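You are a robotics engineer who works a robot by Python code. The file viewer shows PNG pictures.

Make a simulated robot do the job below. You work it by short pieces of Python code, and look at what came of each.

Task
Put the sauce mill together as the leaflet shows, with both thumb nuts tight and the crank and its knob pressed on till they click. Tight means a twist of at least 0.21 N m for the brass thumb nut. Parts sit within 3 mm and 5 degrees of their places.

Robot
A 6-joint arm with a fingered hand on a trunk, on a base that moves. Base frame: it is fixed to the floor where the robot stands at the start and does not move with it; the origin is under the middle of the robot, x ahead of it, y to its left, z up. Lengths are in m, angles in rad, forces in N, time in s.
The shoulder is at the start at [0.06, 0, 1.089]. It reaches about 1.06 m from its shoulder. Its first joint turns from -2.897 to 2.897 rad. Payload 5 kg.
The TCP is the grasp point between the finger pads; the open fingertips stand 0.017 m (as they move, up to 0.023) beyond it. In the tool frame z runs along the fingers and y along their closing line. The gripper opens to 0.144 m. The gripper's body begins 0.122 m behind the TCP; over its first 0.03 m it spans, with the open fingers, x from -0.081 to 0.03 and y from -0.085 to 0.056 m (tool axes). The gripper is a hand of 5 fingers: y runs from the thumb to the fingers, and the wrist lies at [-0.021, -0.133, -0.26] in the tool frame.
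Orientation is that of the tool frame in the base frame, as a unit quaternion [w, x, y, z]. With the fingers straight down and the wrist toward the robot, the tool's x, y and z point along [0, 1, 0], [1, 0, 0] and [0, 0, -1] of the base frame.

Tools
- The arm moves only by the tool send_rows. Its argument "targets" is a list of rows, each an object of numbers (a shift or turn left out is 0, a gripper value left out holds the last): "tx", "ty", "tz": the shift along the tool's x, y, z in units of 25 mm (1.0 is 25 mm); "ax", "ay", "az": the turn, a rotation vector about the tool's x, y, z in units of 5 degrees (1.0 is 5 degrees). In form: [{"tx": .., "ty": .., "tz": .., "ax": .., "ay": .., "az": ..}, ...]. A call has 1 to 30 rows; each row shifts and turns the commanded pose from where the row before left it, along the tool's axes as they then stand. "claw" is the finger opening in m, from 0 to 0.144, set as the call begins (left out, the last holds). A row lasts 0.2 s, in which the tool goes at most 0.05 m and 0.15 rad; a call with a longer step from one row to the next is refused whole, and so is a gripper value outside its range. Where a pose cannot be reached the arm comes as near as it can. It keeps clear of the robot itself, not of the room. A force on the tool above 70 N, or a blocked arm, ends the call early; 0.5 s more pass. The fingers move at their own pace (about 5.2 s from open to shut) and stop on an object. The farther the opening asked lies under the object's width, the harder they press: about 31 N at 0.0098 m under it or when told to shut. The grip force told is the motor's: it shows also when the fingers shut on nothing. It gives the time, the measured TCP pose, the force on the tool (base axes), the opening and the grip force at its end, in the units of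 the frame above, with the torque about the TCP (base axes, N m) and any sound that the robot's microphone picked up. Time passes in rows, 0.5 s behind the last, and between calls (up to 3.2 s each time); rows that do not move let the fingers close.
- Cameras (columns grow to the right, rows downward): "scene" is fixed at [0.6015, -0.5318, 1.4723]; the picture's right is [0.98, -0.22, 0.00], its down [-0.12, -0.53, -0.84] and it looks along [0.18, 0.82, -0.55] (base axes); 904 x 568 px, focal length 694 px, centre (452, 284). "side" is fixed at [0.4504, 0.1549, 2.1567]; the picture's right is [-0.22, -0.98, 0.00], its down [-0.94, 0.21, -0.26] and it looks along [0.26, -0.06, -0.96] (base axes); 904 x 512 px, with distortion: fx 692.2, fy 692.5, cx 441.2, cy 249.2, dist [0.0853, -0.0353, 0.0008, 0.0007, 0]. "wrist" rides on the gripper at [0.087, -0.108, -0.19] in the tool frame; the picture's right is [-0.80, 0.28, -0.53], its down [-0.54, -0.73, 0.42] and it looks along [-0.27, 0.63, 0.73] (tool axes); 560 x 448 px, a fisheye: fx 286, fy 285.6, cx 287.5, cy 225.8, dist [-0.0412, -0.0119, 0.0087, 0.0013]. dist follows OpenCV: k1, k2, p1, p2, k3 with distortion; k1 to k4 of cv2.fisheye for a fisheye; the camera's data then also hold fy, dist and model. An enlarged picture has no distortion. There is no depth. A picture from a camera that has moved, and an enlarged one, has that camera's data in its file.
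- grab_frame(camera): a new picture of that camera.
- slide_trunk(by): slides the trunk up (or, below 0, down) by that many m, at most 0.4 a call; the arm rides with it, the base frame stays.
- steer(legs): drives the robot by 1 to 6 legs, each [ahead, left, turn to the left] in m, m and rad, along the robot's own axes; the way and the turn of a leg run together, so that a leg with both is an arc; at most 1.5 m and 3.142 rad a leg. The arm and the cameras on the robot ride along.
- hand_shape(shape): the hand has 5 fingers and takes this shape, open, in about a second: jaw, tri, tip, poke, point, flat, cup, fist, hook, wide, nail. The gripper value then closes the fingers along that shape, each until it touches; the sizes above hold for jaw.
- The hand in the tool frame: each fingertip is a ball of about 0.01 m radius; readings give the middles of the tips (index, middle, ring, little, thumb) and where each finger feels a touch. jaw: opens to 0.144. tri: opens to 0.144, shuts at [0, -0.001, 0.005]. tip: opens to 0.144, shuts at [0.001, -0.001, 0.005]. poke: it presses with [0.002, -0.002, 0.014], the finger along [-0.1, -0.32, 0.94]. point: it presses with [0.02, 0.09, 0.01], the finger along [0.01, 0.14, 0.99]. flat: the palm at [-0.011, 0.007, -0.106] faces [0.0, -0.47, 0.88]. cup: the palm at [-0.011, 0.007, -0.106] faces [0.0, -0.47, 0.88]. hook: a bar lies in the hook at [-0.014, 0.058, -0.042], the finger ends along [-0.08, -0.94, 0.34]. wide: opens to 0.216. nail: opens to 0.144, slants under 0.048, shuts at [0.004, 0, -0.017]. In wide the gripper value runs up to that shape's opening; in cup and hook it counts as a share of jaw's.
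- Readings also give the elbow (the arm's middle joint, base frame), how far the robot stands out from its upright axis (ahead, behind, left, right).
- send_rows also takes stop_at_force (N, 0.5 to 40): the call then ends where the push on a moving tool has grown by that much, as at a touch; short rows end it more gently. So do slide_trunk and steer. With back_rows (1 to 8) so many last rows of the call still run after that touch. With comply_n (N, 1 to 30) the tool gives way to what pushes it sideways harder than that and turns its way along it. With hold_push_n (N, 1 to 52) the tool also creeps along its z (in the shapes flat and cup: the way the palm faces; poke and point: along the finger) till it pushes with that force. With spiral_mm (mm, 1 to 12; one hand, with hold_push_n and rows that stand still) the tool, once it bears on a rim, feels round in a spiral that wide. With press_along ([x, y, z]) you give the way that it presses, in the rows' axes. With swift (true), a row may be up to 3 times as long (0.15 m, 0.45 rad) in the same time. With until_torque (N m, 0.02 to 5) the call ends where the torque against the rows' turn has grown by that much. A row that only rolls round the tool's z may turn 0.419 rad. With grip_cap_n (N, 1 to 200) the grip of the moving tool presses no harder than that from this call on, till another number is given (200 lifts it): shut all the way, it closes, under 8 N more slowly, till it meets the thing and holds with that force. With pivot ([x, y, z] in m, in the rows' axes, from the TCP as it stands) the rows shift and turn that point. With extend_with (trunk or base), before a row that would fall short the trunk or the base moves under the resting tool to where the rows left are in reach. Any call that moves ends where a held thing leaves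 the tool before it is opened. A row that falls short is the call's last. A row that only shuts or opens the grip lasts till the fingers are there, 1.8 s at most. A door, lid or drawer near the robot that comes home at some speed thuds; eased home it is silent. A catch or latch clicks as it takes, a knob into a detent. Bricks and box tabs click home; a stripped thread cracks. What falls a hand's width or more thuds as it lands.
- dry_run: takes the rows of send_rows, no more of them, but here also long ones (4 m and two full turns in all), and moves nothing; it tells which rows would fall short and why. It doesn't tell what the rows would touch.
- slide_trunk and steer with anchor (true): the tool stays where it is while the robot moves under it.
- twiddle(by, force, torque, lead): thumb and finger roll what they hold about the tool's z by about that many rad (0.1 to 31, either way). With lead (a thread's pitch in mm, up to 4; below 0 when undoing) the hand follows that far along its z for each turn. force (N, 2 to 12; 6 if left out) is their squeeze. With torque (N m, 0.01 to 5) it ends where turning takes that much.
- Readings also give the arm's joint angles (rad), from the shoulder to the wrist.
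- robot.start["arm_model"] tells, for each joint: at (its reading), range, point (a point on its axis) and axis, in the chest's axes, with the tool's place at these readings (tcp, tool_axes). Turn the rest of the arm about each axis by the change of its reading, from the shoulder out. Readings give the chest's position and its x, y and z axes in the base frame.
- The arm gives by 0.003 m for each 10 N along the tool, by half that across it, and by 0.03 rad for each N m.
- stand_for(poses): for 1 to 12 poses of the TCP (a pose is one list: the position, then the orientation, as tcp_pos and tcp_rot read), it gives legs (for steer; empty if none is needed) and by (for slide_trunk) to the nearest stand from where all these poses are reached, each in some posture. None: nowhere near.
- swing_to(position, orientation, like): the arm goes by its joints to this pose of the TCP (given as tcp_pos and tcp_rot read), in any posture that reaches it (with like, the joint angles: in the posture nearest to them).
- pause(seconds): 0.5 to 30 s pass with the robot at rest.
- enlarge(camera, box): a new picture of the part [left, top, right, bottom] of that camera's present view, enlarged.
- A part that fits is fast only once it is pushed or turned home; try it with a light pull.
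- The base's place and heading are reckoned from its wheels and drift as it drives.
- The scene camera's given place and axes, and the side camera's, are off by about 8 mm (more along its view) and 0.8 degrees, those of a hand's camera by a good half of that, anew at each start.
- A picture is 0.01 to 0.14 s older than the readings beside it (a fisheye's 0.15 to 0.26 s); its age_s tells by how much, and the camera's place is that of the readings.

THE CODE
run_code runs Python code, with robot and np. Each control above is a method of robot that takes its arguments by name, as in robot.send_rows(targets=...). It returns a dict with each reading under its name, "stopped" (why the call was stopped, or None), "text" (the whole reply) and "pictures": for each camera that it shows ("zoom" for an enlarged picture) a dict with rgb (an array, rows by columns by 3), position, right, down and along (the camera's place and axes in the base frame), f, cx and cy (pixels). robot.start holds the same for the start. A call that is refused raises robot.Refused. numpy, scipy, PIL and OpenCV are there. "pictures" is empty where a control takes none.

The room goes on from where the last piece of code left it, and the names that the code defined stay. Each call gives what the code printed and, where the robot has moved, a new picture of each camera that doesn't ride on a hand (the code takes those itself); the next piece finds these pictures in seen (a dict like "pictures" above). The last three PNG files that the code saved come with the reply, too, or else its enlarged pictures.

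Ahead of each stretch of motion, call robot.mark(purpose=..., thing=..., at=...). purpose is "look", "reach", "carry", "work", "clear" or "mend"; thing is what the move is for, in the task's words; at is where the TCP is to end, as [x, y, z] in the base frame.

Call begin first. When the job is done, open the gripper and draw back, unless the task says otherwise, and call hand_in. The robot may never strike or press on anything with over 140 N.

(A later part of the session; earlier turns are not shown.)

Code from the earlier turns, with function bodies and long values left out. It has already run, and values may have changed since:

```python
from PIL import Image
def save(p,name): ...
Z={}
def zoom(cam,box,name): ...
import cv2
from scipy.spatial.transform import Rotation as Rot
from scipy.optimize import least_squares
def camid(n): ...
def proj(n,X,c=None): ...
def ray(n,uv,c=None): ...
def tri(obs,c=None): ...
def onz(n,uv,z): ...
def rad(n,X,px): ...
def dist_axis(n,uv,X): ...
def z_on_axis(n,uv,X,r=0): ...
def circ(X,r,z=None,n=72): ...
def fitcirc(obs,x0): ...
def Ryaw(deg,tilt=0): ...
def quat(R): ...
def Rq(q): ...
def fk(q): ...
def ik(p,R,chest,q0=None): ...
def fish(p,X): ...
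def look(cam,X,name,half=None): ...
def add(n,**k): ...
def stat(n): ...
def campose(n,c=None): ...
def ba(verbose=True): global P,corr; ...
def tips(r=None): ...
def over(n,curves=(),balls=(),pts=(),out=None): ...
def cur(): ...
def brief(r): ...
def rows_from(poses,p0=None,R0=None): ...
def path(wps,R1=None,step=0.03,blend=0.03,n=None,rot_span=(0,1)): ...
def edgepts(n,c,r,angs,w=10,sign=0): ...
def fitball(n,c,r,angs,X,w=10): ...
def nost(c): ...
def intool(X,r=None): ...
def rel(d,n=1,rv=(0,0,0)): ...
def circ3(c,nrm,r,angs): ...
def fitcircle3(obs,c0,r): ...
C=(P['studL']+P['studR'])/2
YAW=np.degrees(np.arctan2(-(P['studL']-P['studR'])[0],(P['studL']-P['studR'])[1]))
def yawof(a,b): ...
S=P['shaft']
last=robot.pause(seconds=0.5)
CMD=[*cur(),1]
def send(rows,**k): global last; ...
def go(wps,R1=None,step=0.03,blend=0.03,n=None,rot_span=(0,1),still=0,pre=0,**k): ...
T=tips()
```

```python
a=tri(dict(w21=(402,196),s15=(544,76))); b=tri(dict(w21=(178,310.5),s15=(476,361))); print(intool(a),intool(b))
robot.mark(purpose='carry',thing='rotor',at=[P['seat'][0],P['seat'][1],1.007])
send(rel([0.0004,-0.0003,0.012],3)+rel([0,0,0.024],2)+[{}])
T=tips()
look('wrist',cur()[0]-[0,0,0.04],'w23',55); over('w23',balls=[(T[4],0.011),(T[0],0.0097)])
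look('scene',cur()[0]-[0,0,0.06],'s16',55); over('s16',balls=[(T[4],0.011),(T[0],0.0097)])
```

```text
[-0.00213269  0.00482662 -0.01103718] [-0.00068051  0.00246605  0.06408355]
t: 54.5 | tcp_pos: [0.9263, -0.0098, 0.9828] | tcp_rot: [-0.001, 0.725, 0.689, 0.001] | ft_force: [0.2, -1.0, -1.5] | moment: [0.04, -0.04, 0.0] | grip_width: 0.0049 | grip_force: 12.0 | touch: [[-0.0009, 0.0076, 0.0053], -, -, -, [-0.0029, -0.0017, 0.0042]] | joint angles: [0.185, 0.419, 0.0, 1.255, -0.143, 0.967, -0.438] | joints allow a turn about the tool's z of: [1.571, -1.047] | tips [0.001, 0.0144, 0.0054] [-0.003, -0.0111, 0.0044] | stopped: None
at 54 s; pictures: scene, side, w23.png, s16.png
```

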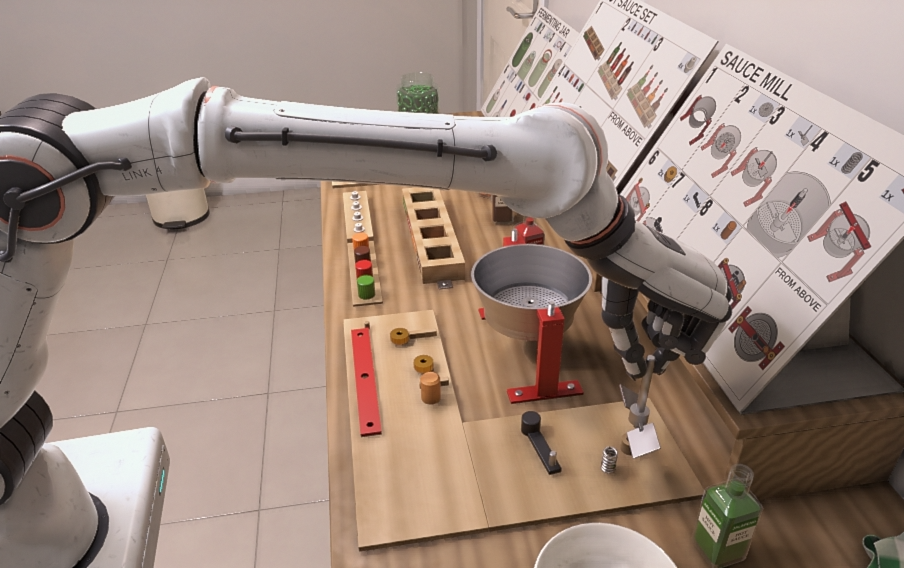

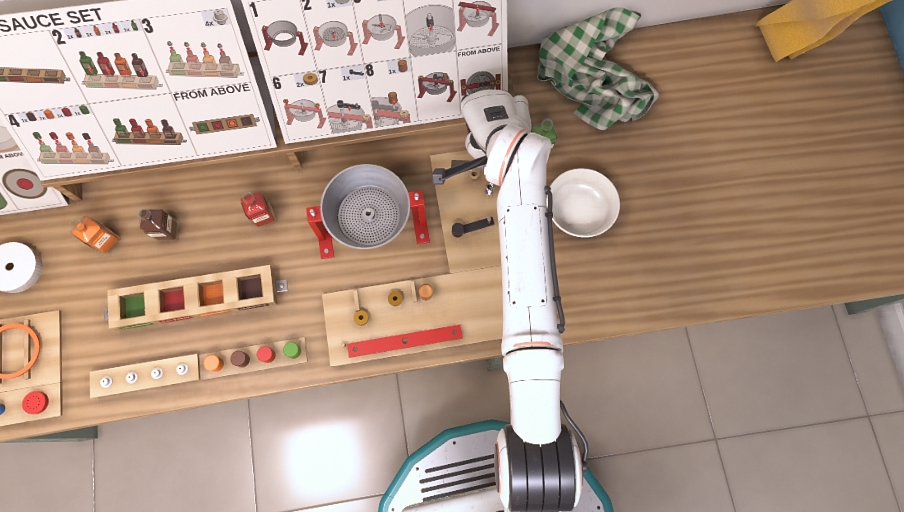

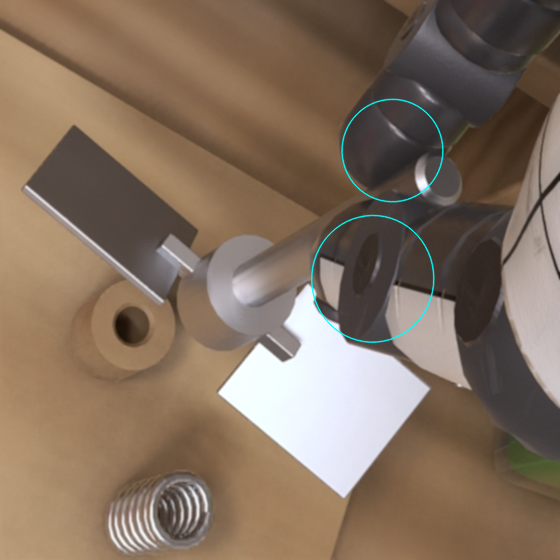

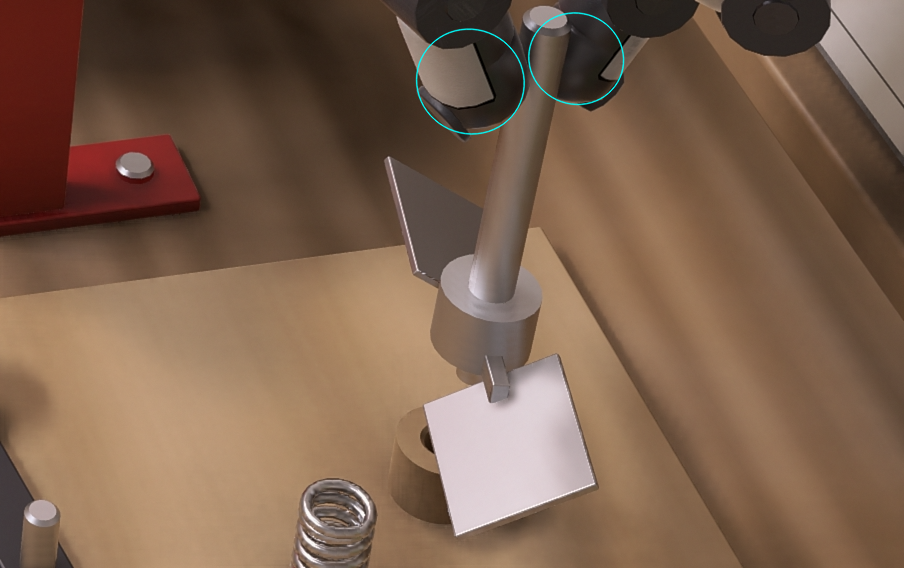

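```python
S0=P['shaft'].copy()
RM={'top':np.zeros(3),'hub':np.array([0,0,-0.0760])}
for k,o in dict(inn=dict(s1=(563,394),t1=(459,180),w20=(199,374)),inf=dict(s1=(672,334),t1=(450,102)),outf=dict(s1=(737,451),t1=(548,88)),outn=dict(s1=(623,514),t1=(557,166),w20=(317,436)),Ln=dict(s1=(484,167),t1=(296,188),w20=(7,244)),Lf=dict(s1=(570,200),t1=(286,141),w20=(39,172))).items():
    RM[k]=tri(o)-S0; print(k,np.round(RM[k]*1000,1))
print('hubtop',tri(dict(s1=(607,283),t1=(423,131),w20=(216,289)))-S0)
def fitpose(M,obs,p0):
    def res(x):
        R=Rot.from_rotvec(x[3:]).as_matrix(); return np.concatenate([proj(n,x[:3]+R@M[k])-uv for n in obs for k,uv in obs[n].items()])
    s=least_squares(res,[*p0,0,0,0],loss='soft_l1',x_scale=0.01); print('res',np.round(s.fun,1)); return s.x[:3],Rot.from_rotvec(s.x[3:]).as_matrix()
o,Ro=fitpose(RM,dict(s16=dict(top=(545,18),hub=(490.5,287),inn=(424,406),inf=(556,354),outf=(595,484),outn=(455,535),Ln=(390,157)),w23=dict(top=(441,178),hub=(252,285),inn=(218,393),outn=(344,497),outf=(430,388),Ln=(25,186),Lf=(75,126))),cur()[0])
print(o,intool(o),np.degrees(Rot.from_matrix(Ro).as_rotvec()))
over('s16',curves=[circ3(o+Ro@[0,0,z],Ro[:,2],r,np.arange(0,361,10)) for z,r in [(-0.076,0.011),(-0.092,0.011),(-0.102,0.004),(-0.106,0.004)]])
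```

```text
inn [-14.2 -12.6 -99. ]
inf [ 12.  -13.9 -83. ]
outf [ 10.  -52.3 -82.9]
outn [-16.4 -51.4 -98.6]
Ln [ -9.9  51.7 -82.8]
Lf [ 15.9  50.2 -98.9]
hubtop [-1.26422992e-05 -5.76021531e-04 -7.55952185e-02]
res [ 1.7 -0.4  1.3 -0.   2.1 -1.9  1.2  0.4 -0.1 -0.6  3.  -0.7  1.4 -1.4
 -1.8  5.4 -2.6  0.5 -0.   0.2 -0.3  1.1 -4.1  0.8  2.3  1.5 -0.8  2.1]
[ 0.93001845 -0.01281431  0.9932588 ] [-0.00279161  0.00386627 -0.01046701] [ -0.61562677   1.14692745 -11.60641907]
at 54 s; pictures: s16.png
```

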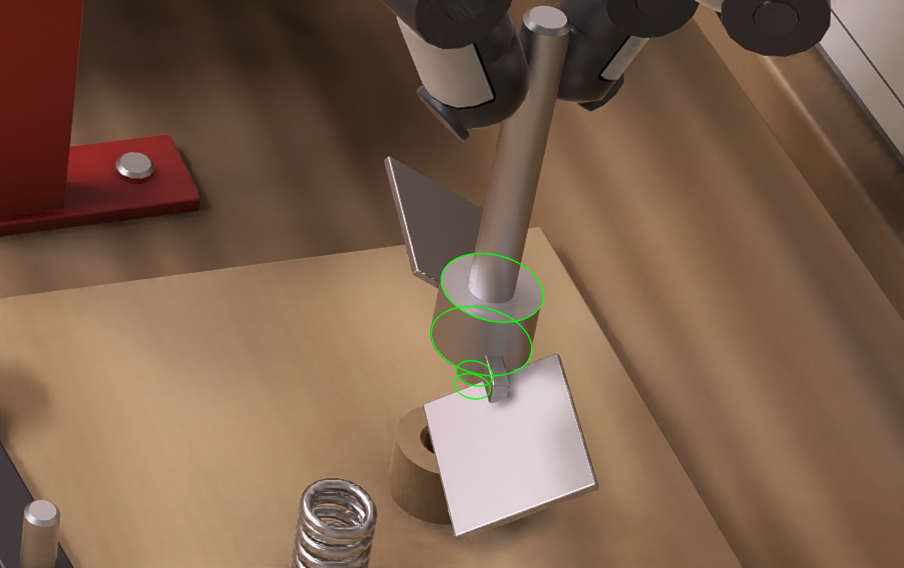

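```python
def place_pose(o,Ro,feat,target,Rgoal):
    # TCP pose that brings the held thing (pose o,Ro) to orientation Rgoal with its point feat at target
    p,R=cur(); dR=Rgoal@Ro.T; return np.array(target)-dR@(o+Ro@np.array(feat)-p), dR@R
Rg=Rot.from_euler('z',0.4,degrees=True).as_matrix()
q,R1=place_pose(o,Ro,[0,0,-0.102],P['seat']+[0,0,0.012],Rg); print(q)
CMD[:]=[*cur(),1]
go([[0.915,0.0,1.105],[q[0],q[1],1.105],q],R1,step=0.025,blend=0.04,still=1,rot_span=(0.1,0.85))
T=tips()
look('wrist',cur()[0]-[0,0,0.045],'w24',55); over('w24',balls=[(T[4],0.011),(T[0],0.0097)],pts=[P['seat']])
look('scene',cur()[0]-[0,0,0.04],'s17'); over('s17',pts=[P['seat']])
```

```text
[0.86462836 0.21244214 1.02881953]
t: 58.7 | tcp_pos: [0.8655, 0.2142, 1.0284] | tcp_rot: [0.001, 0.649, 0.761, 0.012] | ft_force: [0.4, 0.2, -1.6] | moment: [0.0, 0.0, 0.0] | grip_width: 0.0065 | grip_force: 11.9 | touch: [[-0.0019, 0.0073, 0.0053], -, -, -, [-0.0063, -0.0016, 0.0036]] | joint angles: [-0.157, 0.222, 0.0, 1.417, -0.243, 0.977, -0.265] | joints allow a turn about the tool's z of: [1.571, -1.396] | tips [0.0027, 0.0117, 0.0057] [-0.006, -0.0102, 0.0026] | stopped: None
at 59 s; pictures: scene, side, w24.png, s17.png
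```

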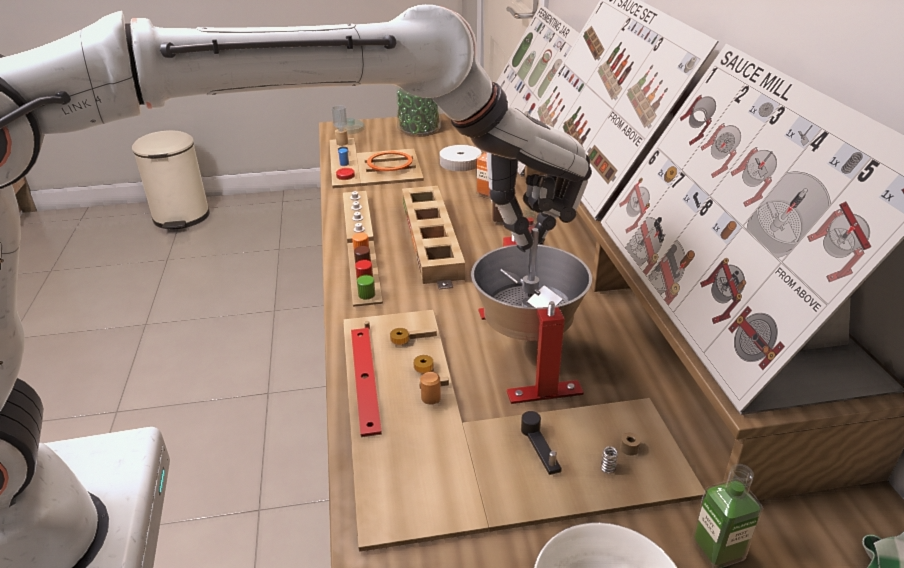

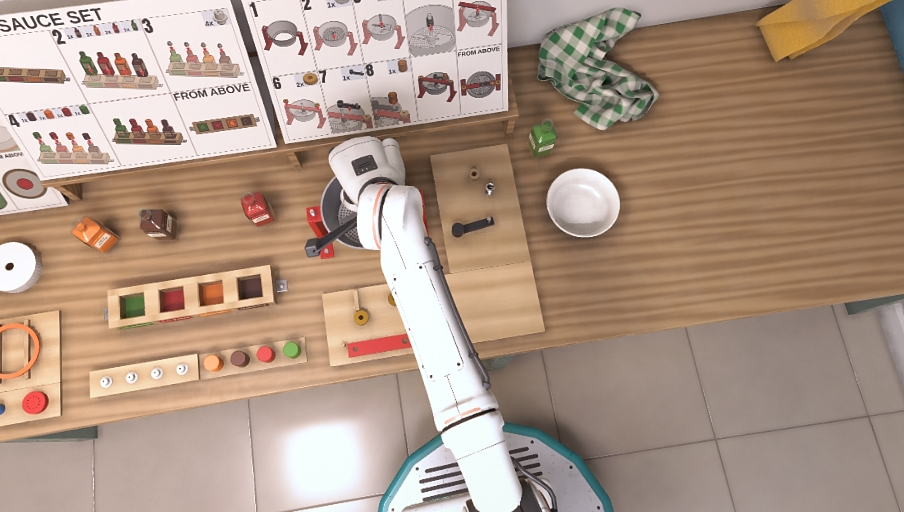

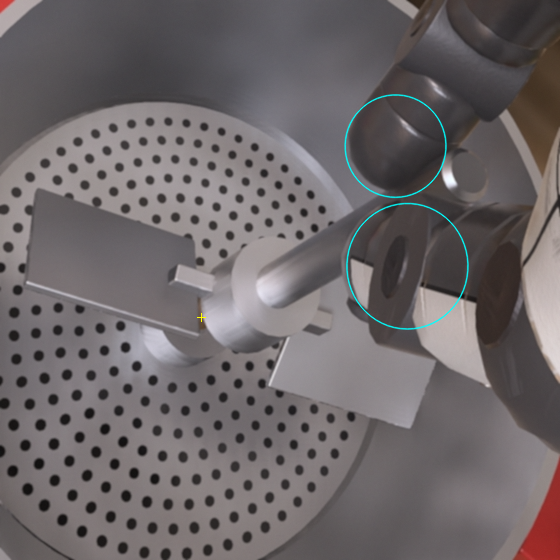

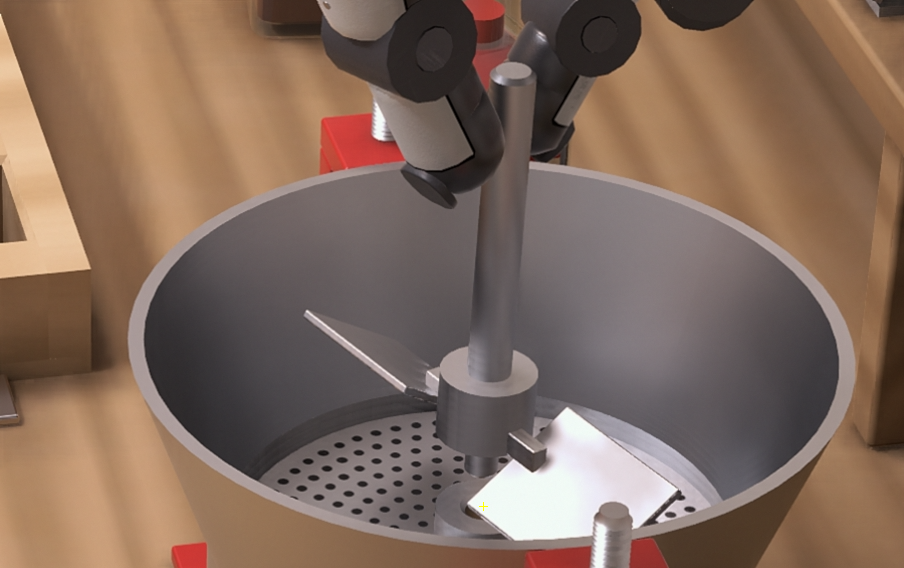

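```python
def track(n0,n1,feats):
    g0=cv2.cvtColor(Z[n0]['rgb'],cv2.COLOR_RGB2GRAY); g1=cv2.cvtColor(Z[n1]['rgb'],cv2.COLOR_RGB2GRAY)
    p0=np.array(list(feats.values()),np.float32).reshape(-1,1,2)
    p1,st,er=cv2.calcOpticalFlowPyrLK(g0,g1,p0,None,winSize=(41,41),maxLevel=2)
    return dict(zip(feats,[tuple(map(float,u)) for u in p1.reshape(-1,2)]))
fs=dict(top=(513,70.5),hub=(489,371),inn=(468,505),inf=(568,407),outf=(677,490),Ln=(308,311))
fw=dict(top=(467.5,173),hub=(275,286),inn=(270,383),outn=(411,428),Ln=(27,283),Lf=(37,188))
o,Ro=fitpose(RM,dict(s17=fs,w24=fw),cur()[0]); print(o+Ro@[0,0,-0.102]-P['seat'],np.degrees(Rot.from_matrix(Ro).as_rotvec()))
look('wrist',cur()[0]-[0,0,0.045],'w25',55); look('scene',cur()[0]-[0,0,0.04],'s18')
o,Ro=fitpose(RM,dict(s18=track('s17','s18',fs),w25=track('w24','w25',fw)),cur()[0]); print(o+Ro@[0,0,-0.102]-P['seat'],np.degrees(Rot.from_matrix(Ro).as_rotvec()))
cv=[circ3(o+Ro@[0,0,z],Ro[:,2],r,np.arange(0,361,10)) for z,r in [(0,0.004),(-0.076,0.011),(-0.092,0.011),(-0.102,0.004)]]+[circ(P['seat'],0.011),circ(P['seat']-[0,0,0.012],0.0578)]
over('s18',curves=cv); over('w25',curves=cv)
```

```text
res [ 1.9 -0.5 -0.3 -0.4  1.6 -3.5 -0.2  1.4  1.3 -0.9  0.5 -0.7 -3.7  1.3
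 -2.2  0.8 -1.5  2.8 -1.2 -0.4  1.4 -0.4  2.2  4.6]
[-0.00174159 -0.00161927  0.01199604] [-0.46299555  1.90521581 22.66161439]
res [ 1.9 -0.5 -0.3 -0.4  1.6 -3.5 -0.2  1.5  1.2 -0.9  0.5 -0.7 -3.8  1.3
 -2.8  1.2 -1.4  2.8 -1.3 -0.5  1.5 -0.4  2.3  4.6]
[-0.00174989 -0.00163966  0.0120082 ] [-0.47030797  1.91299744 22.64268423]
at 59 s; pictures: s18.png, w25.png
```

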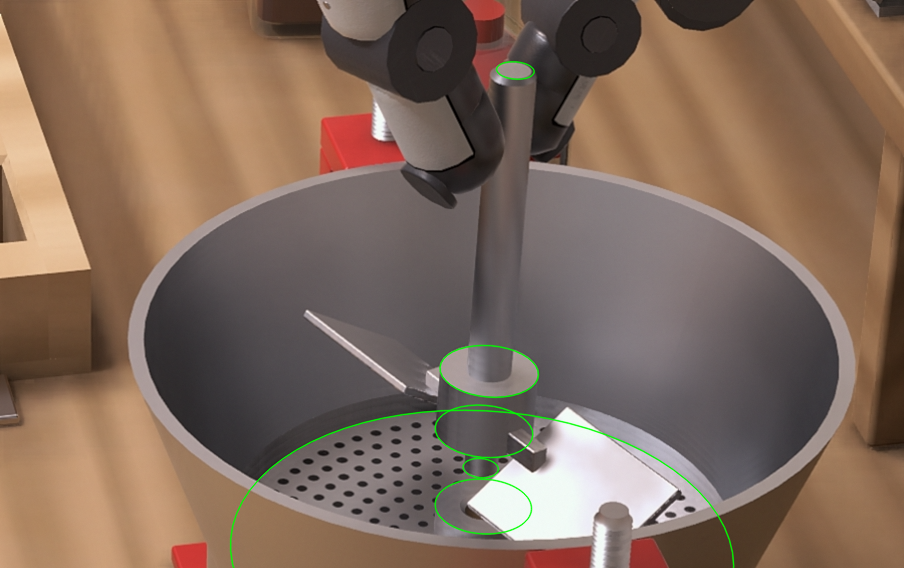

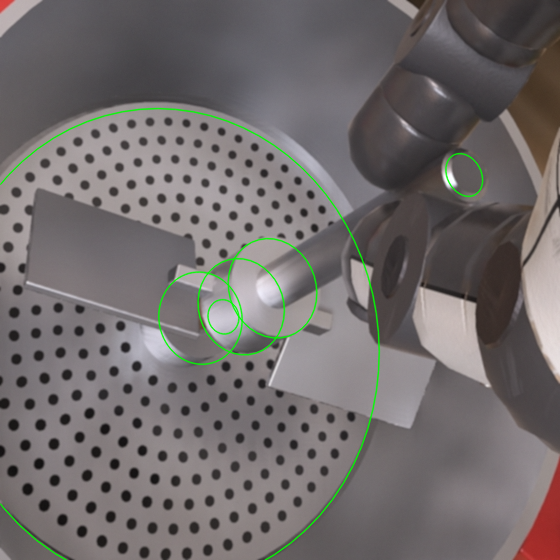

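```python
pin_t=intool(o+Ro@[0,0,-0.102])
def at(v): p,R=cur(); return p+R@np.array(v)
goal=P['seat']+[0,0.0002,0]
e=goal-at(pin_t); send(rel([e[0],e[1],-0.007],2))
e=goal-at(pin_t); print(e)
send(rel([e[0],e[1],-0.002],2)+rel([0,0,-0.016],11),stop_at_force=3.5)
print(at(pin_t)-P['seat'])
look('wrist',cur()[0]-[0,0,0.045],'w25',55); look('scene',cur()[0]-[0,0,0.03],'s18')
```

```text
t: 59.3 | tcp_pos: [0.8669, 0.215, 1.021] | tcp_rot: [0.001, 0.649, 0.761, 0.012] | ft_force: [-0.6, -0.1, -1.6] | moment: [0.01, 0.04, -0.01] | grip_width: 0.0066 | grip_force: 12.4 | touch: [[-0.0021, 0.0057, 0.0051], -, -, -, [-0.0044, -0.0014, 0.0042]] | joint angles: [-0.159, 0.229, 0.0, 1.428, -0.237, 0.96, -0.26] | joints allow a turn about the tool's z of: [1.571, -1.396] | tips [0.0017, 0.0117, 0.0046] [-0.0043, -0.0115, 0.0027] | stopped: None
[ 0.00034989  0.00103966 -0.0046082 ]
t: 61.2 | tcp_pos: [0.8662, 0.2147, 1.0168] | tcp_rot: [0.001, 0.65, 0.76, 0.012] | ft_force: [0.0, 0.5, 1.6] | moment: [0.0, -0.01, -0.07] | grip_width: 0.0059 | grip_force: 11.6 | touch: [[-0.0018, 0.0076, 0.0047], -, -, -, [-0.0044, -0.002, 0.0042]] | joint angles: [-0.161, 0.229, 0.0, 1.438, -0.236, 0.944, -0.251] | joints allow a turn about the tool's z of: [1.571, -1.396] | stopped in row 7: the force on the tool changed by as much as was asked; the commanded pose now lies on the row's line, as far along as the tool got | tips [0.0017, 0.0117, 0.0046] [-0.0038, -0.0097, 0.0041] | stopped: stopped in row 7: the force on the tool changed by as much as was asked; the commanded pose now lies on the row's line, as far along as the tool got
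[-0.00106799 -0.00114135  0.00040802]
at 61 s; pictures: scene, side, w25.png, s18.png
```

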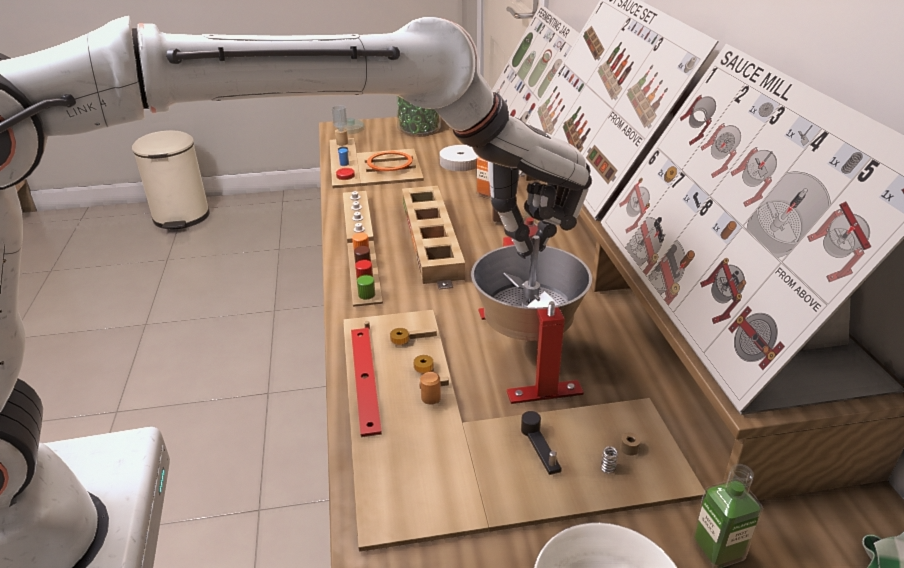

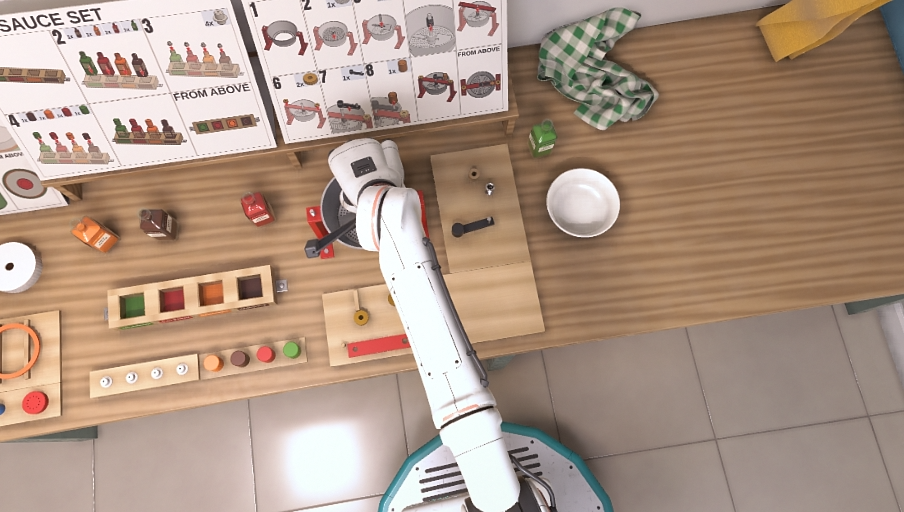

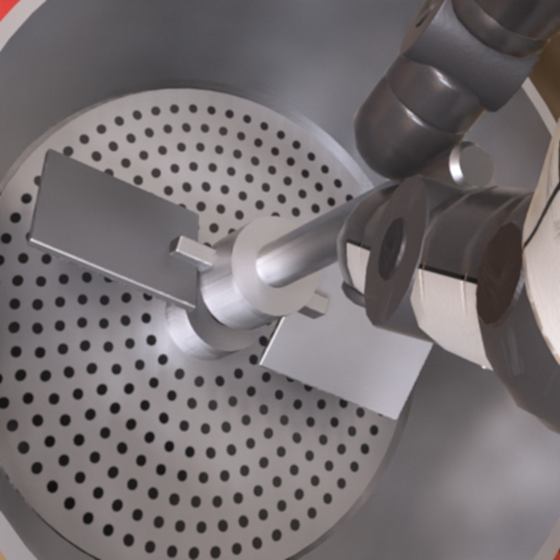

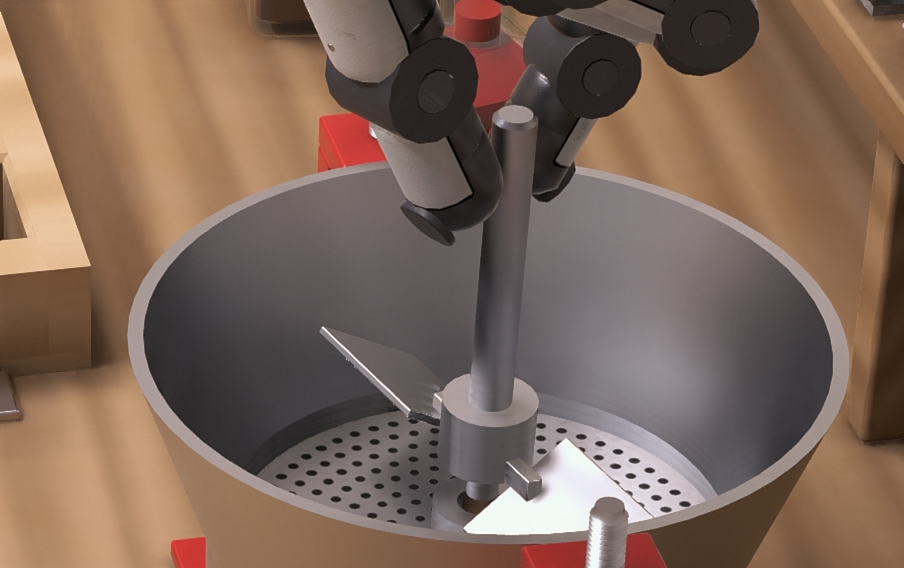

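```python
fs=dict(top=(515,114.5),hub=(490.5,399),inn=(463,529),inf=(566,438),Ln=(323,327))
fw=dict(top=(474,163),hub=(275,266),inn=(261,363),outn=(398,419),Ln=(29,238),Lf=(49,149))
o,Ro=fitpose(RM,dict(s18=fs,w25=fw),cur()[0]); print(o-P['seat'],o+Ro@[0,0,-0.102]-P['seat'],np.degrees(Rot.from_matrix(Ro).as_rotvec()))
def rotcurves(o,Ro): return [circ3(o+Ro@[0,0,z],Ro[:,2],r,np.arange(0,361,10)) for z,r in [(0,0.004),(-0.076,0.011),(-0.092,0.011),(-0.102,0.004)]]+[circ(P['seat'],0.011),circ(P['seat'],0.0055),circ(P['seat']-[0,0,0.012],0.0578)]
cv=rotcurves(o,Ro); over('s18',curves=cv); over('w25',curves=cv)
Image.fromarray(cv2.resize(Z['s18']['rgb'][440:560,410:570],None,fx=5,fy=5,interpolation=cv2.INTER_CUBIC)).save('a.png')
```

```text
res [ 1.7 -2.5  3.3 -0.9  6.6 -2.6  4.8 -0.3  5.5 -0.5 -6.5  7.  -4.8  0.3
 -3.3  1.4 -3.8  0.5  1.   1.4 -0.1  3.4]
[ 0.003248   -0.00010359  0.10291683] [0.00247189 0.00256285 0.00095464] [ 1.55476613  0.19361323 18.25900448]
at 61 s; pictures: s18.png, w25.png, a.png
```

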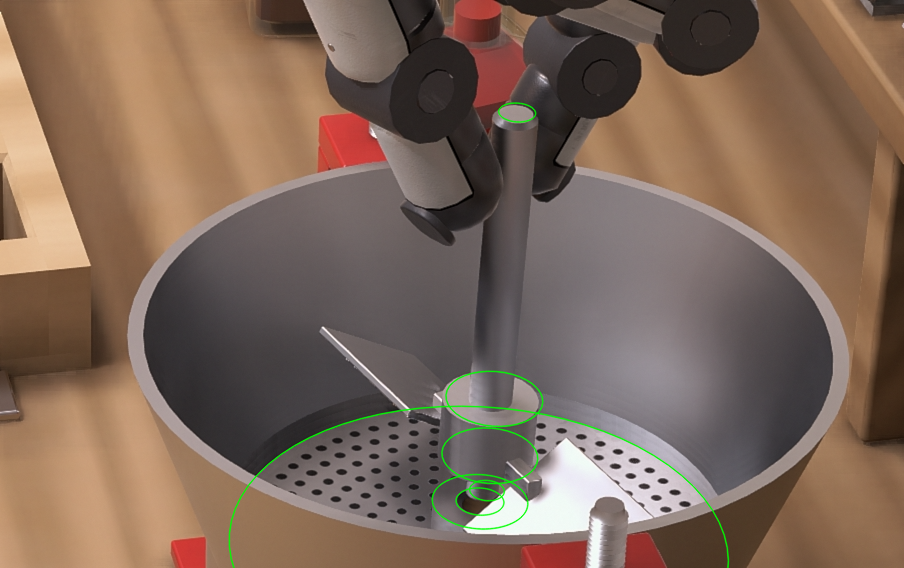

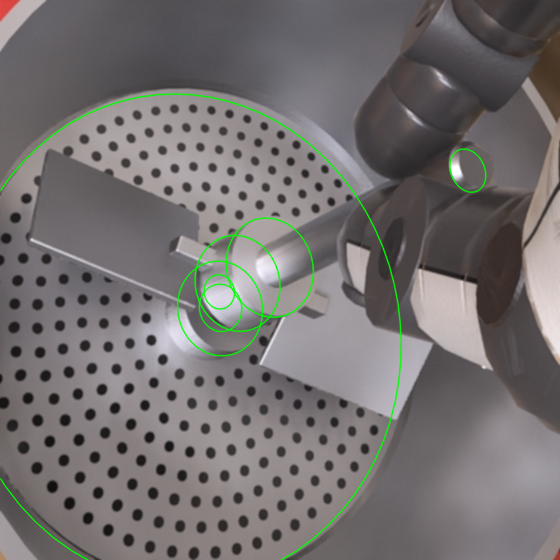

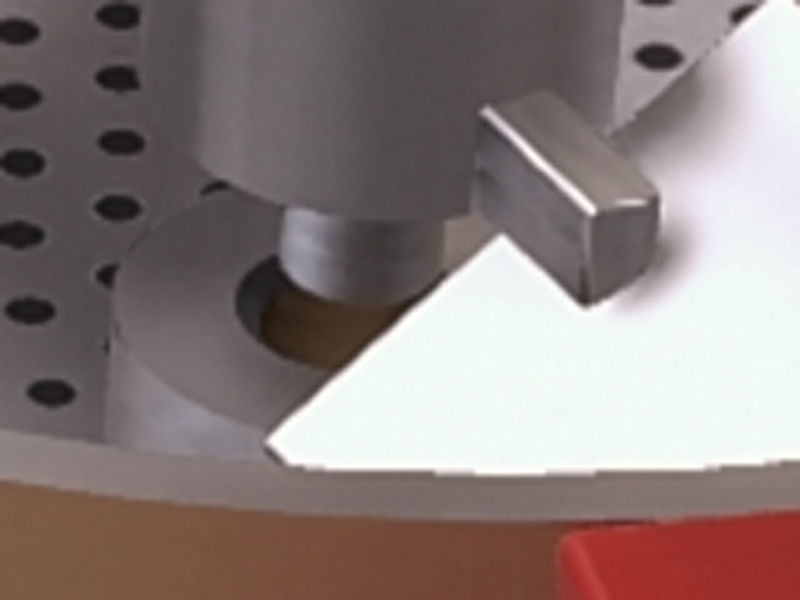

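```python
robot.mark(purpose='work',thing='rotor',at=list(cur()[0]+[-0.002,-0.003,-0.0105]))
send(rel([0,0,0.002],1)+rel([-0.002,-0.003,0],2))
look('wrist',cur()[0]-[0,0,0.045],'w26',55); look('scene',cur()[0]-[0,0,0.03],'s19')
fs=track('s18','s19',fs); fw=track('w25','w26',fw)
o,Ro=fitpose(RM,dict(s19=fs,w26=fw),cur()[0]); print(o-P['seat'],o+Ro@[0,0,-0.102]-P['seat'],np.degrees(Rot.from_matrix(Ro).as_rotvec()))
cv=rotcurves(o,Ro); over('s19',curves=cv); over('w26',curves=cv)
def crop(n,X,w=80,h=60,k=5,out='a.png'):
    u=np.round(proj(n,X)).astype(int); x0,y0=max(u[0]-w,0),max(u[1]-h,0); print('crop origin',x0,y0,'pt',proj(n,X))
    Image.fromarray(cv2.resize(Z[n]['rgb'][y0:y0+2*h,x0:x0+2*w],None,fx=k,fy=k,interpolation=cv2.INTER_CUBIC)).save(out)
crop('s19',P['seat'])
```

```text
t: 62.1 | tcp_pos: [0.8645, 0.2135, 1.0186] | tcp_rot: [0.001, 0.65, 0.76, 0.012] | ft_force: [0.5, -0.3, -0.8] | moment: [-0.01, 0.03, -0.03] | grip_width: 0.0059 | grip_force: 12.4 | touch: [[-0.0017, 0.0068, 0.0046], -, -, -, [-0.0061, -0.001, 0.0038]] | joint angles: [-0.157, 0.218, 0.0, 1.445, -0.232, 0.946, -0.258] | joints allow a turn about the tool's z of: [1.745, -1.396] | tips [0.0017, 0.0117, 0.0046] [-0.0038, -0.0097, 0.0041] | stopped: None
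res [  0.5  -1.5   1.9  -1.5   0.1  -0.2  -2.1   2.5   8.3  -3.  -10.4   1.2
  -6.3  -5.6  -0.    5.4  -8.3  -1.7   4.9   2.9   3.9   7.1]
[ 0.00094329 -0.00092238  0.10322679] [-0.00027076  0.0016986   0.00126769] [ 1.56645953  0.44809206 17.77972522]
crop origin 406 444 pt [485.59290395 504.23753029]
at 62 s; pictures: scene, side, s19.png, w26.png, a.png
```

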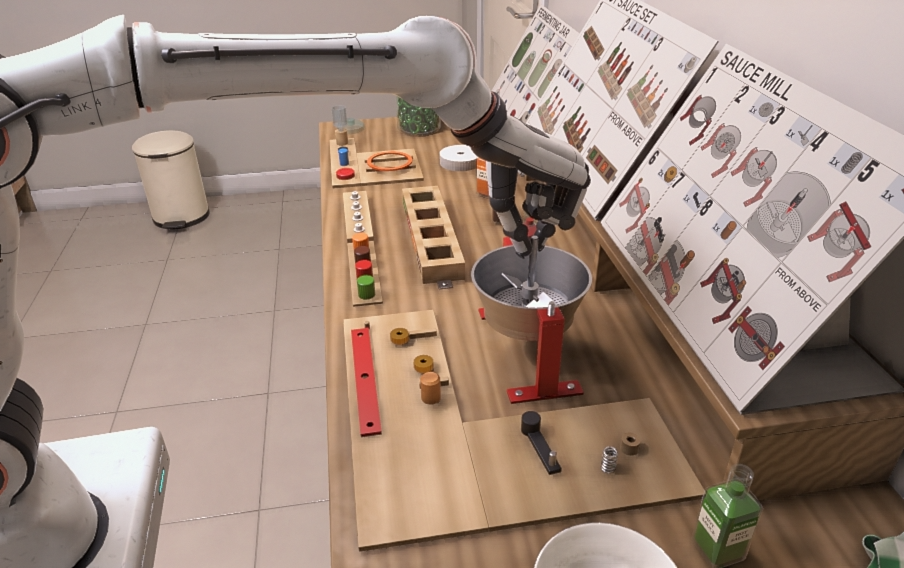

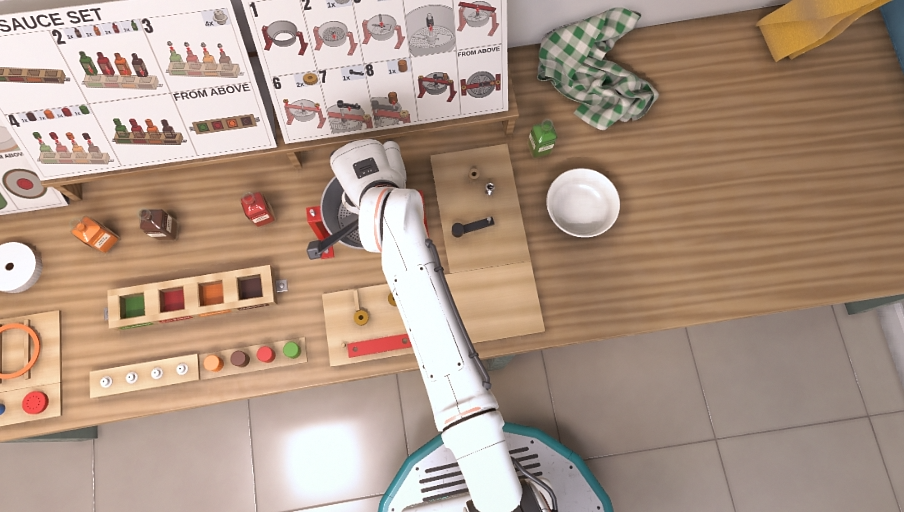

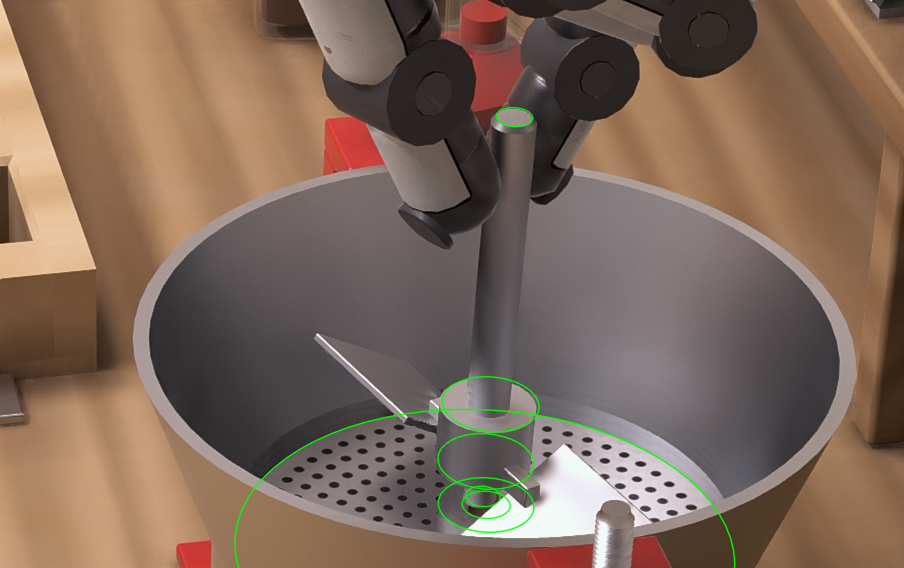

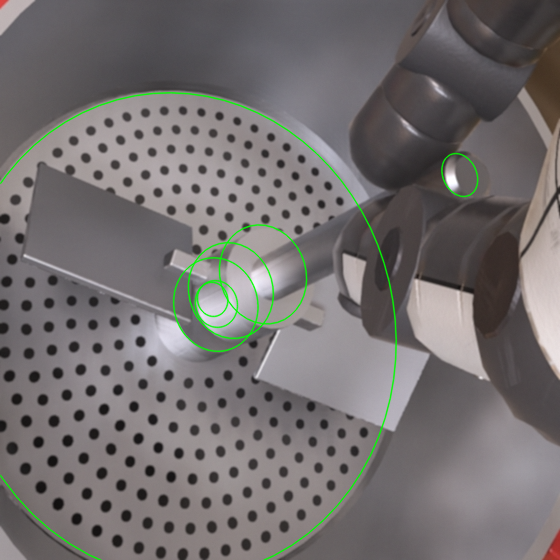

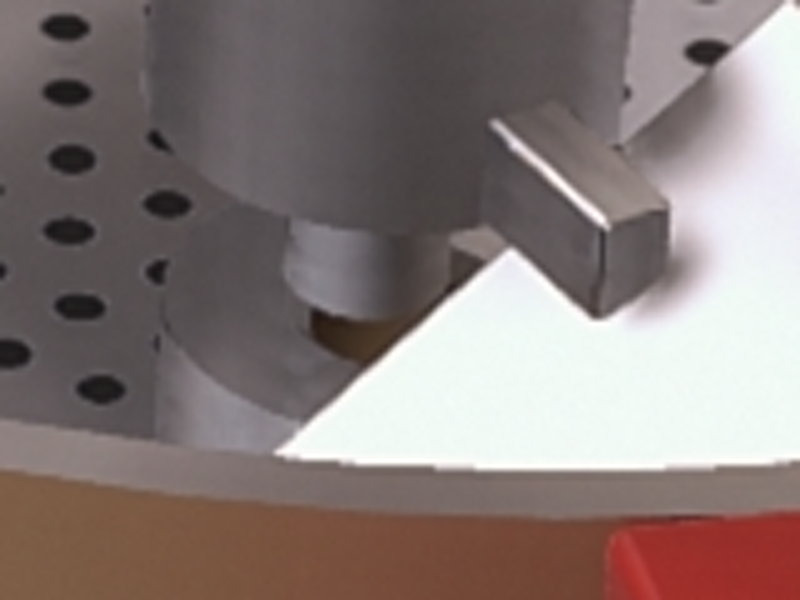

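```python
send(rel([0.0013,-0.0013,0],1)+[{}]+rel([0,0,-0.014],10),stop_at_force=3.5)
look('wrist',cur()[0]-[0,0,0.045],'w26',55); look('scene',cur()[0]-[0,0,0.03],'s19')
crop('s19',P['seat'])
```

```text
t: 64.7 | tcp_pos: [0.8671, 0.2132, 1.0062] | tcp_rot: [0.001, 0.65, 0.76, 0.012] | ft_force: [0.1, -0.9, 2.0] | moment: [0.0, -0.04, -0.01] | grip_width: 0.0059 | grip_force: 12.6 | touch: [[-0.0023, 0.007, 0.005], -, -, -, [-0.0055, -0.0009, 0.0044]] | joint angles: [-0.154, 0.227, 0.0, 1.468, -0.22, 0.911, -0.251] | joints allow a turn about the tool's z of: [1.745, -1.571] | tips [0.0017, 0.0117, 0.0046] [-0.0038, -0.0097, 0.0041] | stopped: None
crop origin 397 398 pt [476.71199162 457.54819098]
at 65 s; pictures: scene, side, w26.png, s19.png, a.png
```

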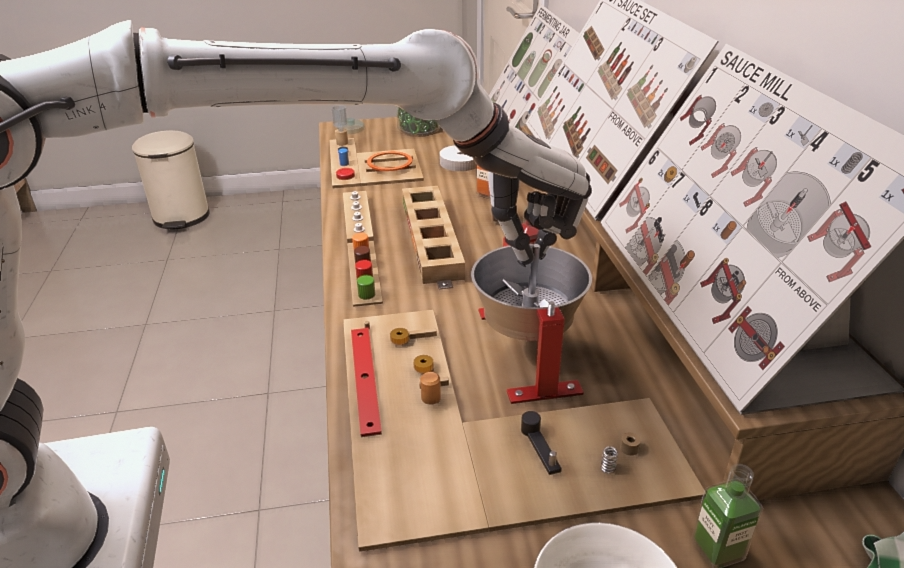

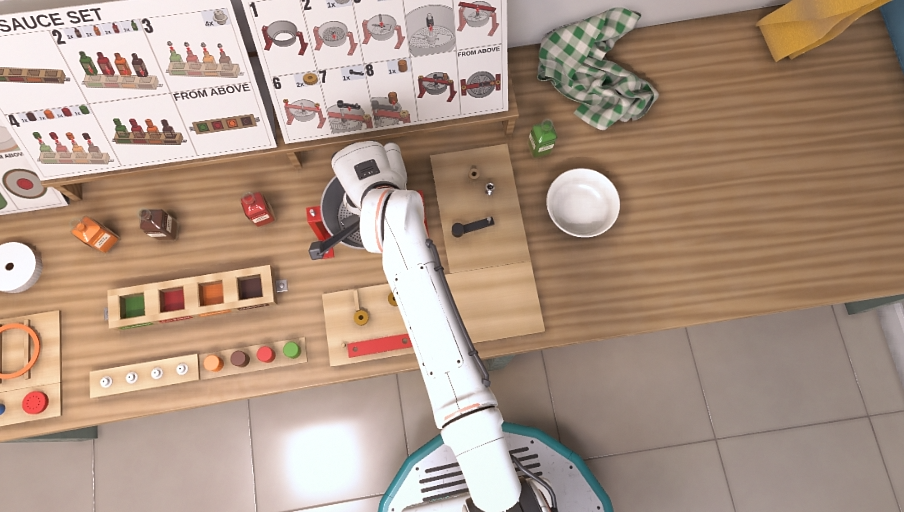

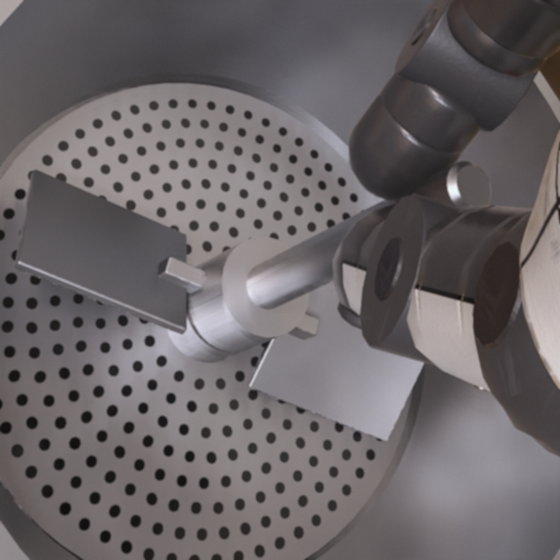

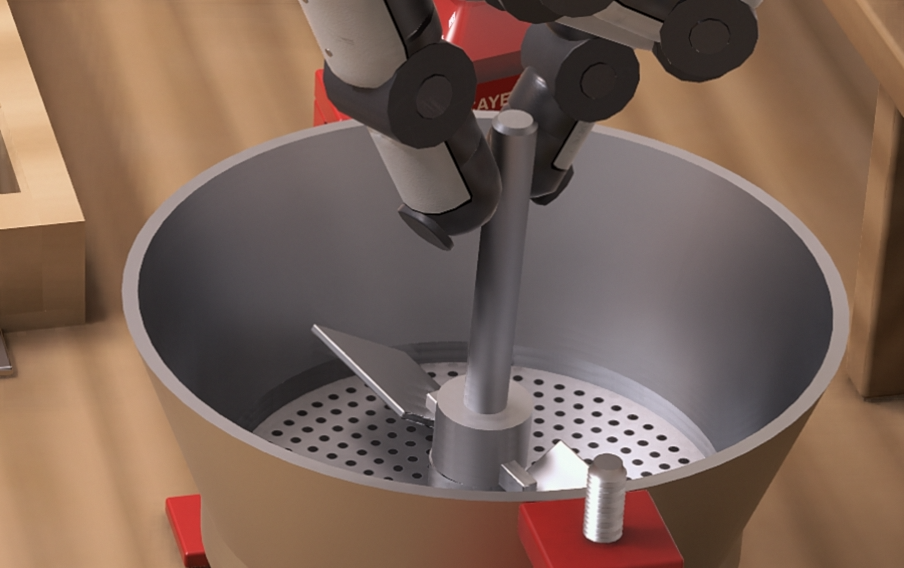

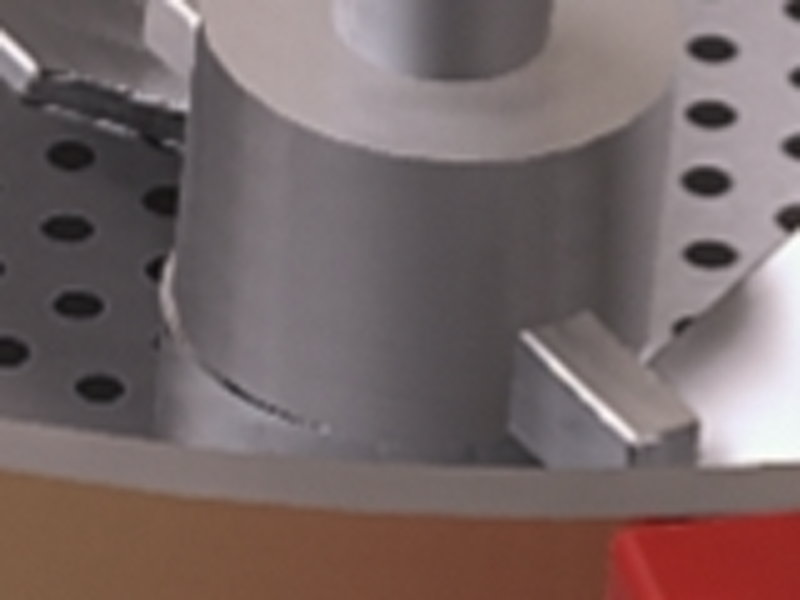

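```python
fs=dict(top=(515,119.5),hub=(485,400),inf=(560,440),Ln=(316,325))
fw=dict(top=(471,184),hub=(265,287),inn=(250,383),outn=(387,440),Ln=(18,260),Lf=(33,170))
o,Ro=fitpose(RM,dict(s19=fs,w26=fw),cur()[0]); print(o-P['seat'],o+Ro@[0,0,-0.092]-P['seat'],np.degrees(Rot.from_matrix(Ro).as_rotvec()))
dy=0.4-np.degrees(Rot.from_matrix(Ro).as_rotvec())[2]
p,R=cur(); g=o+Ro@[0,0,-0.015]; dR=Rot.from_euler('z',dy,degrees=True)
poses=[]
for t in [0.15,0.4,0.65,0.87,1]:
    d=Rot.from_euler('z',dy*t,degrees=True).as_matrix(); gt=g+t*np.array([C[0]+0.0005-g[0],C[1]-0.0005-g[1],0.0005]); poses.append((gt-d@(g-p),d@R))
send(rows_from(poses))
look('wrist',cur()[0]-[0,0,0.045],'w26',55); look('scene',cur()[0]-[0,0,0.03],'s19')
o1=P['seat']+[0,0,0.092]
over('w26',pts=[o1+RM[k] for k in RM]); over('s19',pts=[o1+RM[k] for k in RM])
```

```text
res [-0.6 -0.7 -1.5  1.3  0.1  1.8 -1.3 -0.5  0.2 -0.1 -1.4 -3.  -0.2  0.7
  0.  -2.4  2.8 -0.7  3.2  0.7]
[ 0.00278378 -0.00358089  0.09160392] [ 0.00027456  0.00037219 -0.00027686] [ 2.70269372  1.13422897 19.2741054 ]
t: 66.0 | tcp_pos: [0.8657, 0.2182, 1.0046] | tcp_rot: [0.005, 0.763, 0.646, 0.011] | ft_force: [-0.3, 2.3, 0.8] | moment: [0.0, -0.02, 0.01] | grip_width: 0.0 | grip_force: 0.1 | touch: [[-0.0058, 0.0102, 0.0057], -, -, -, -] | joint angles: [-0.251, 0.23, 0.0, 1.464, -0.592, 0.988, 0.298] | joints allow a turn about the tool's z of: [1.396, -1.92] | stopped in row 5: the held thing left the tool; the commanded pose is now the measured one | tips [0.0018, 0.0102, 0.0059] [-0.0008, -0.0088, 0.0057] | stopped: stopped in row 5: the held thing left the tool; the commanded pose is now the measured one
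at 66 s; pictures: scene, side, w26.png, s19.png
```

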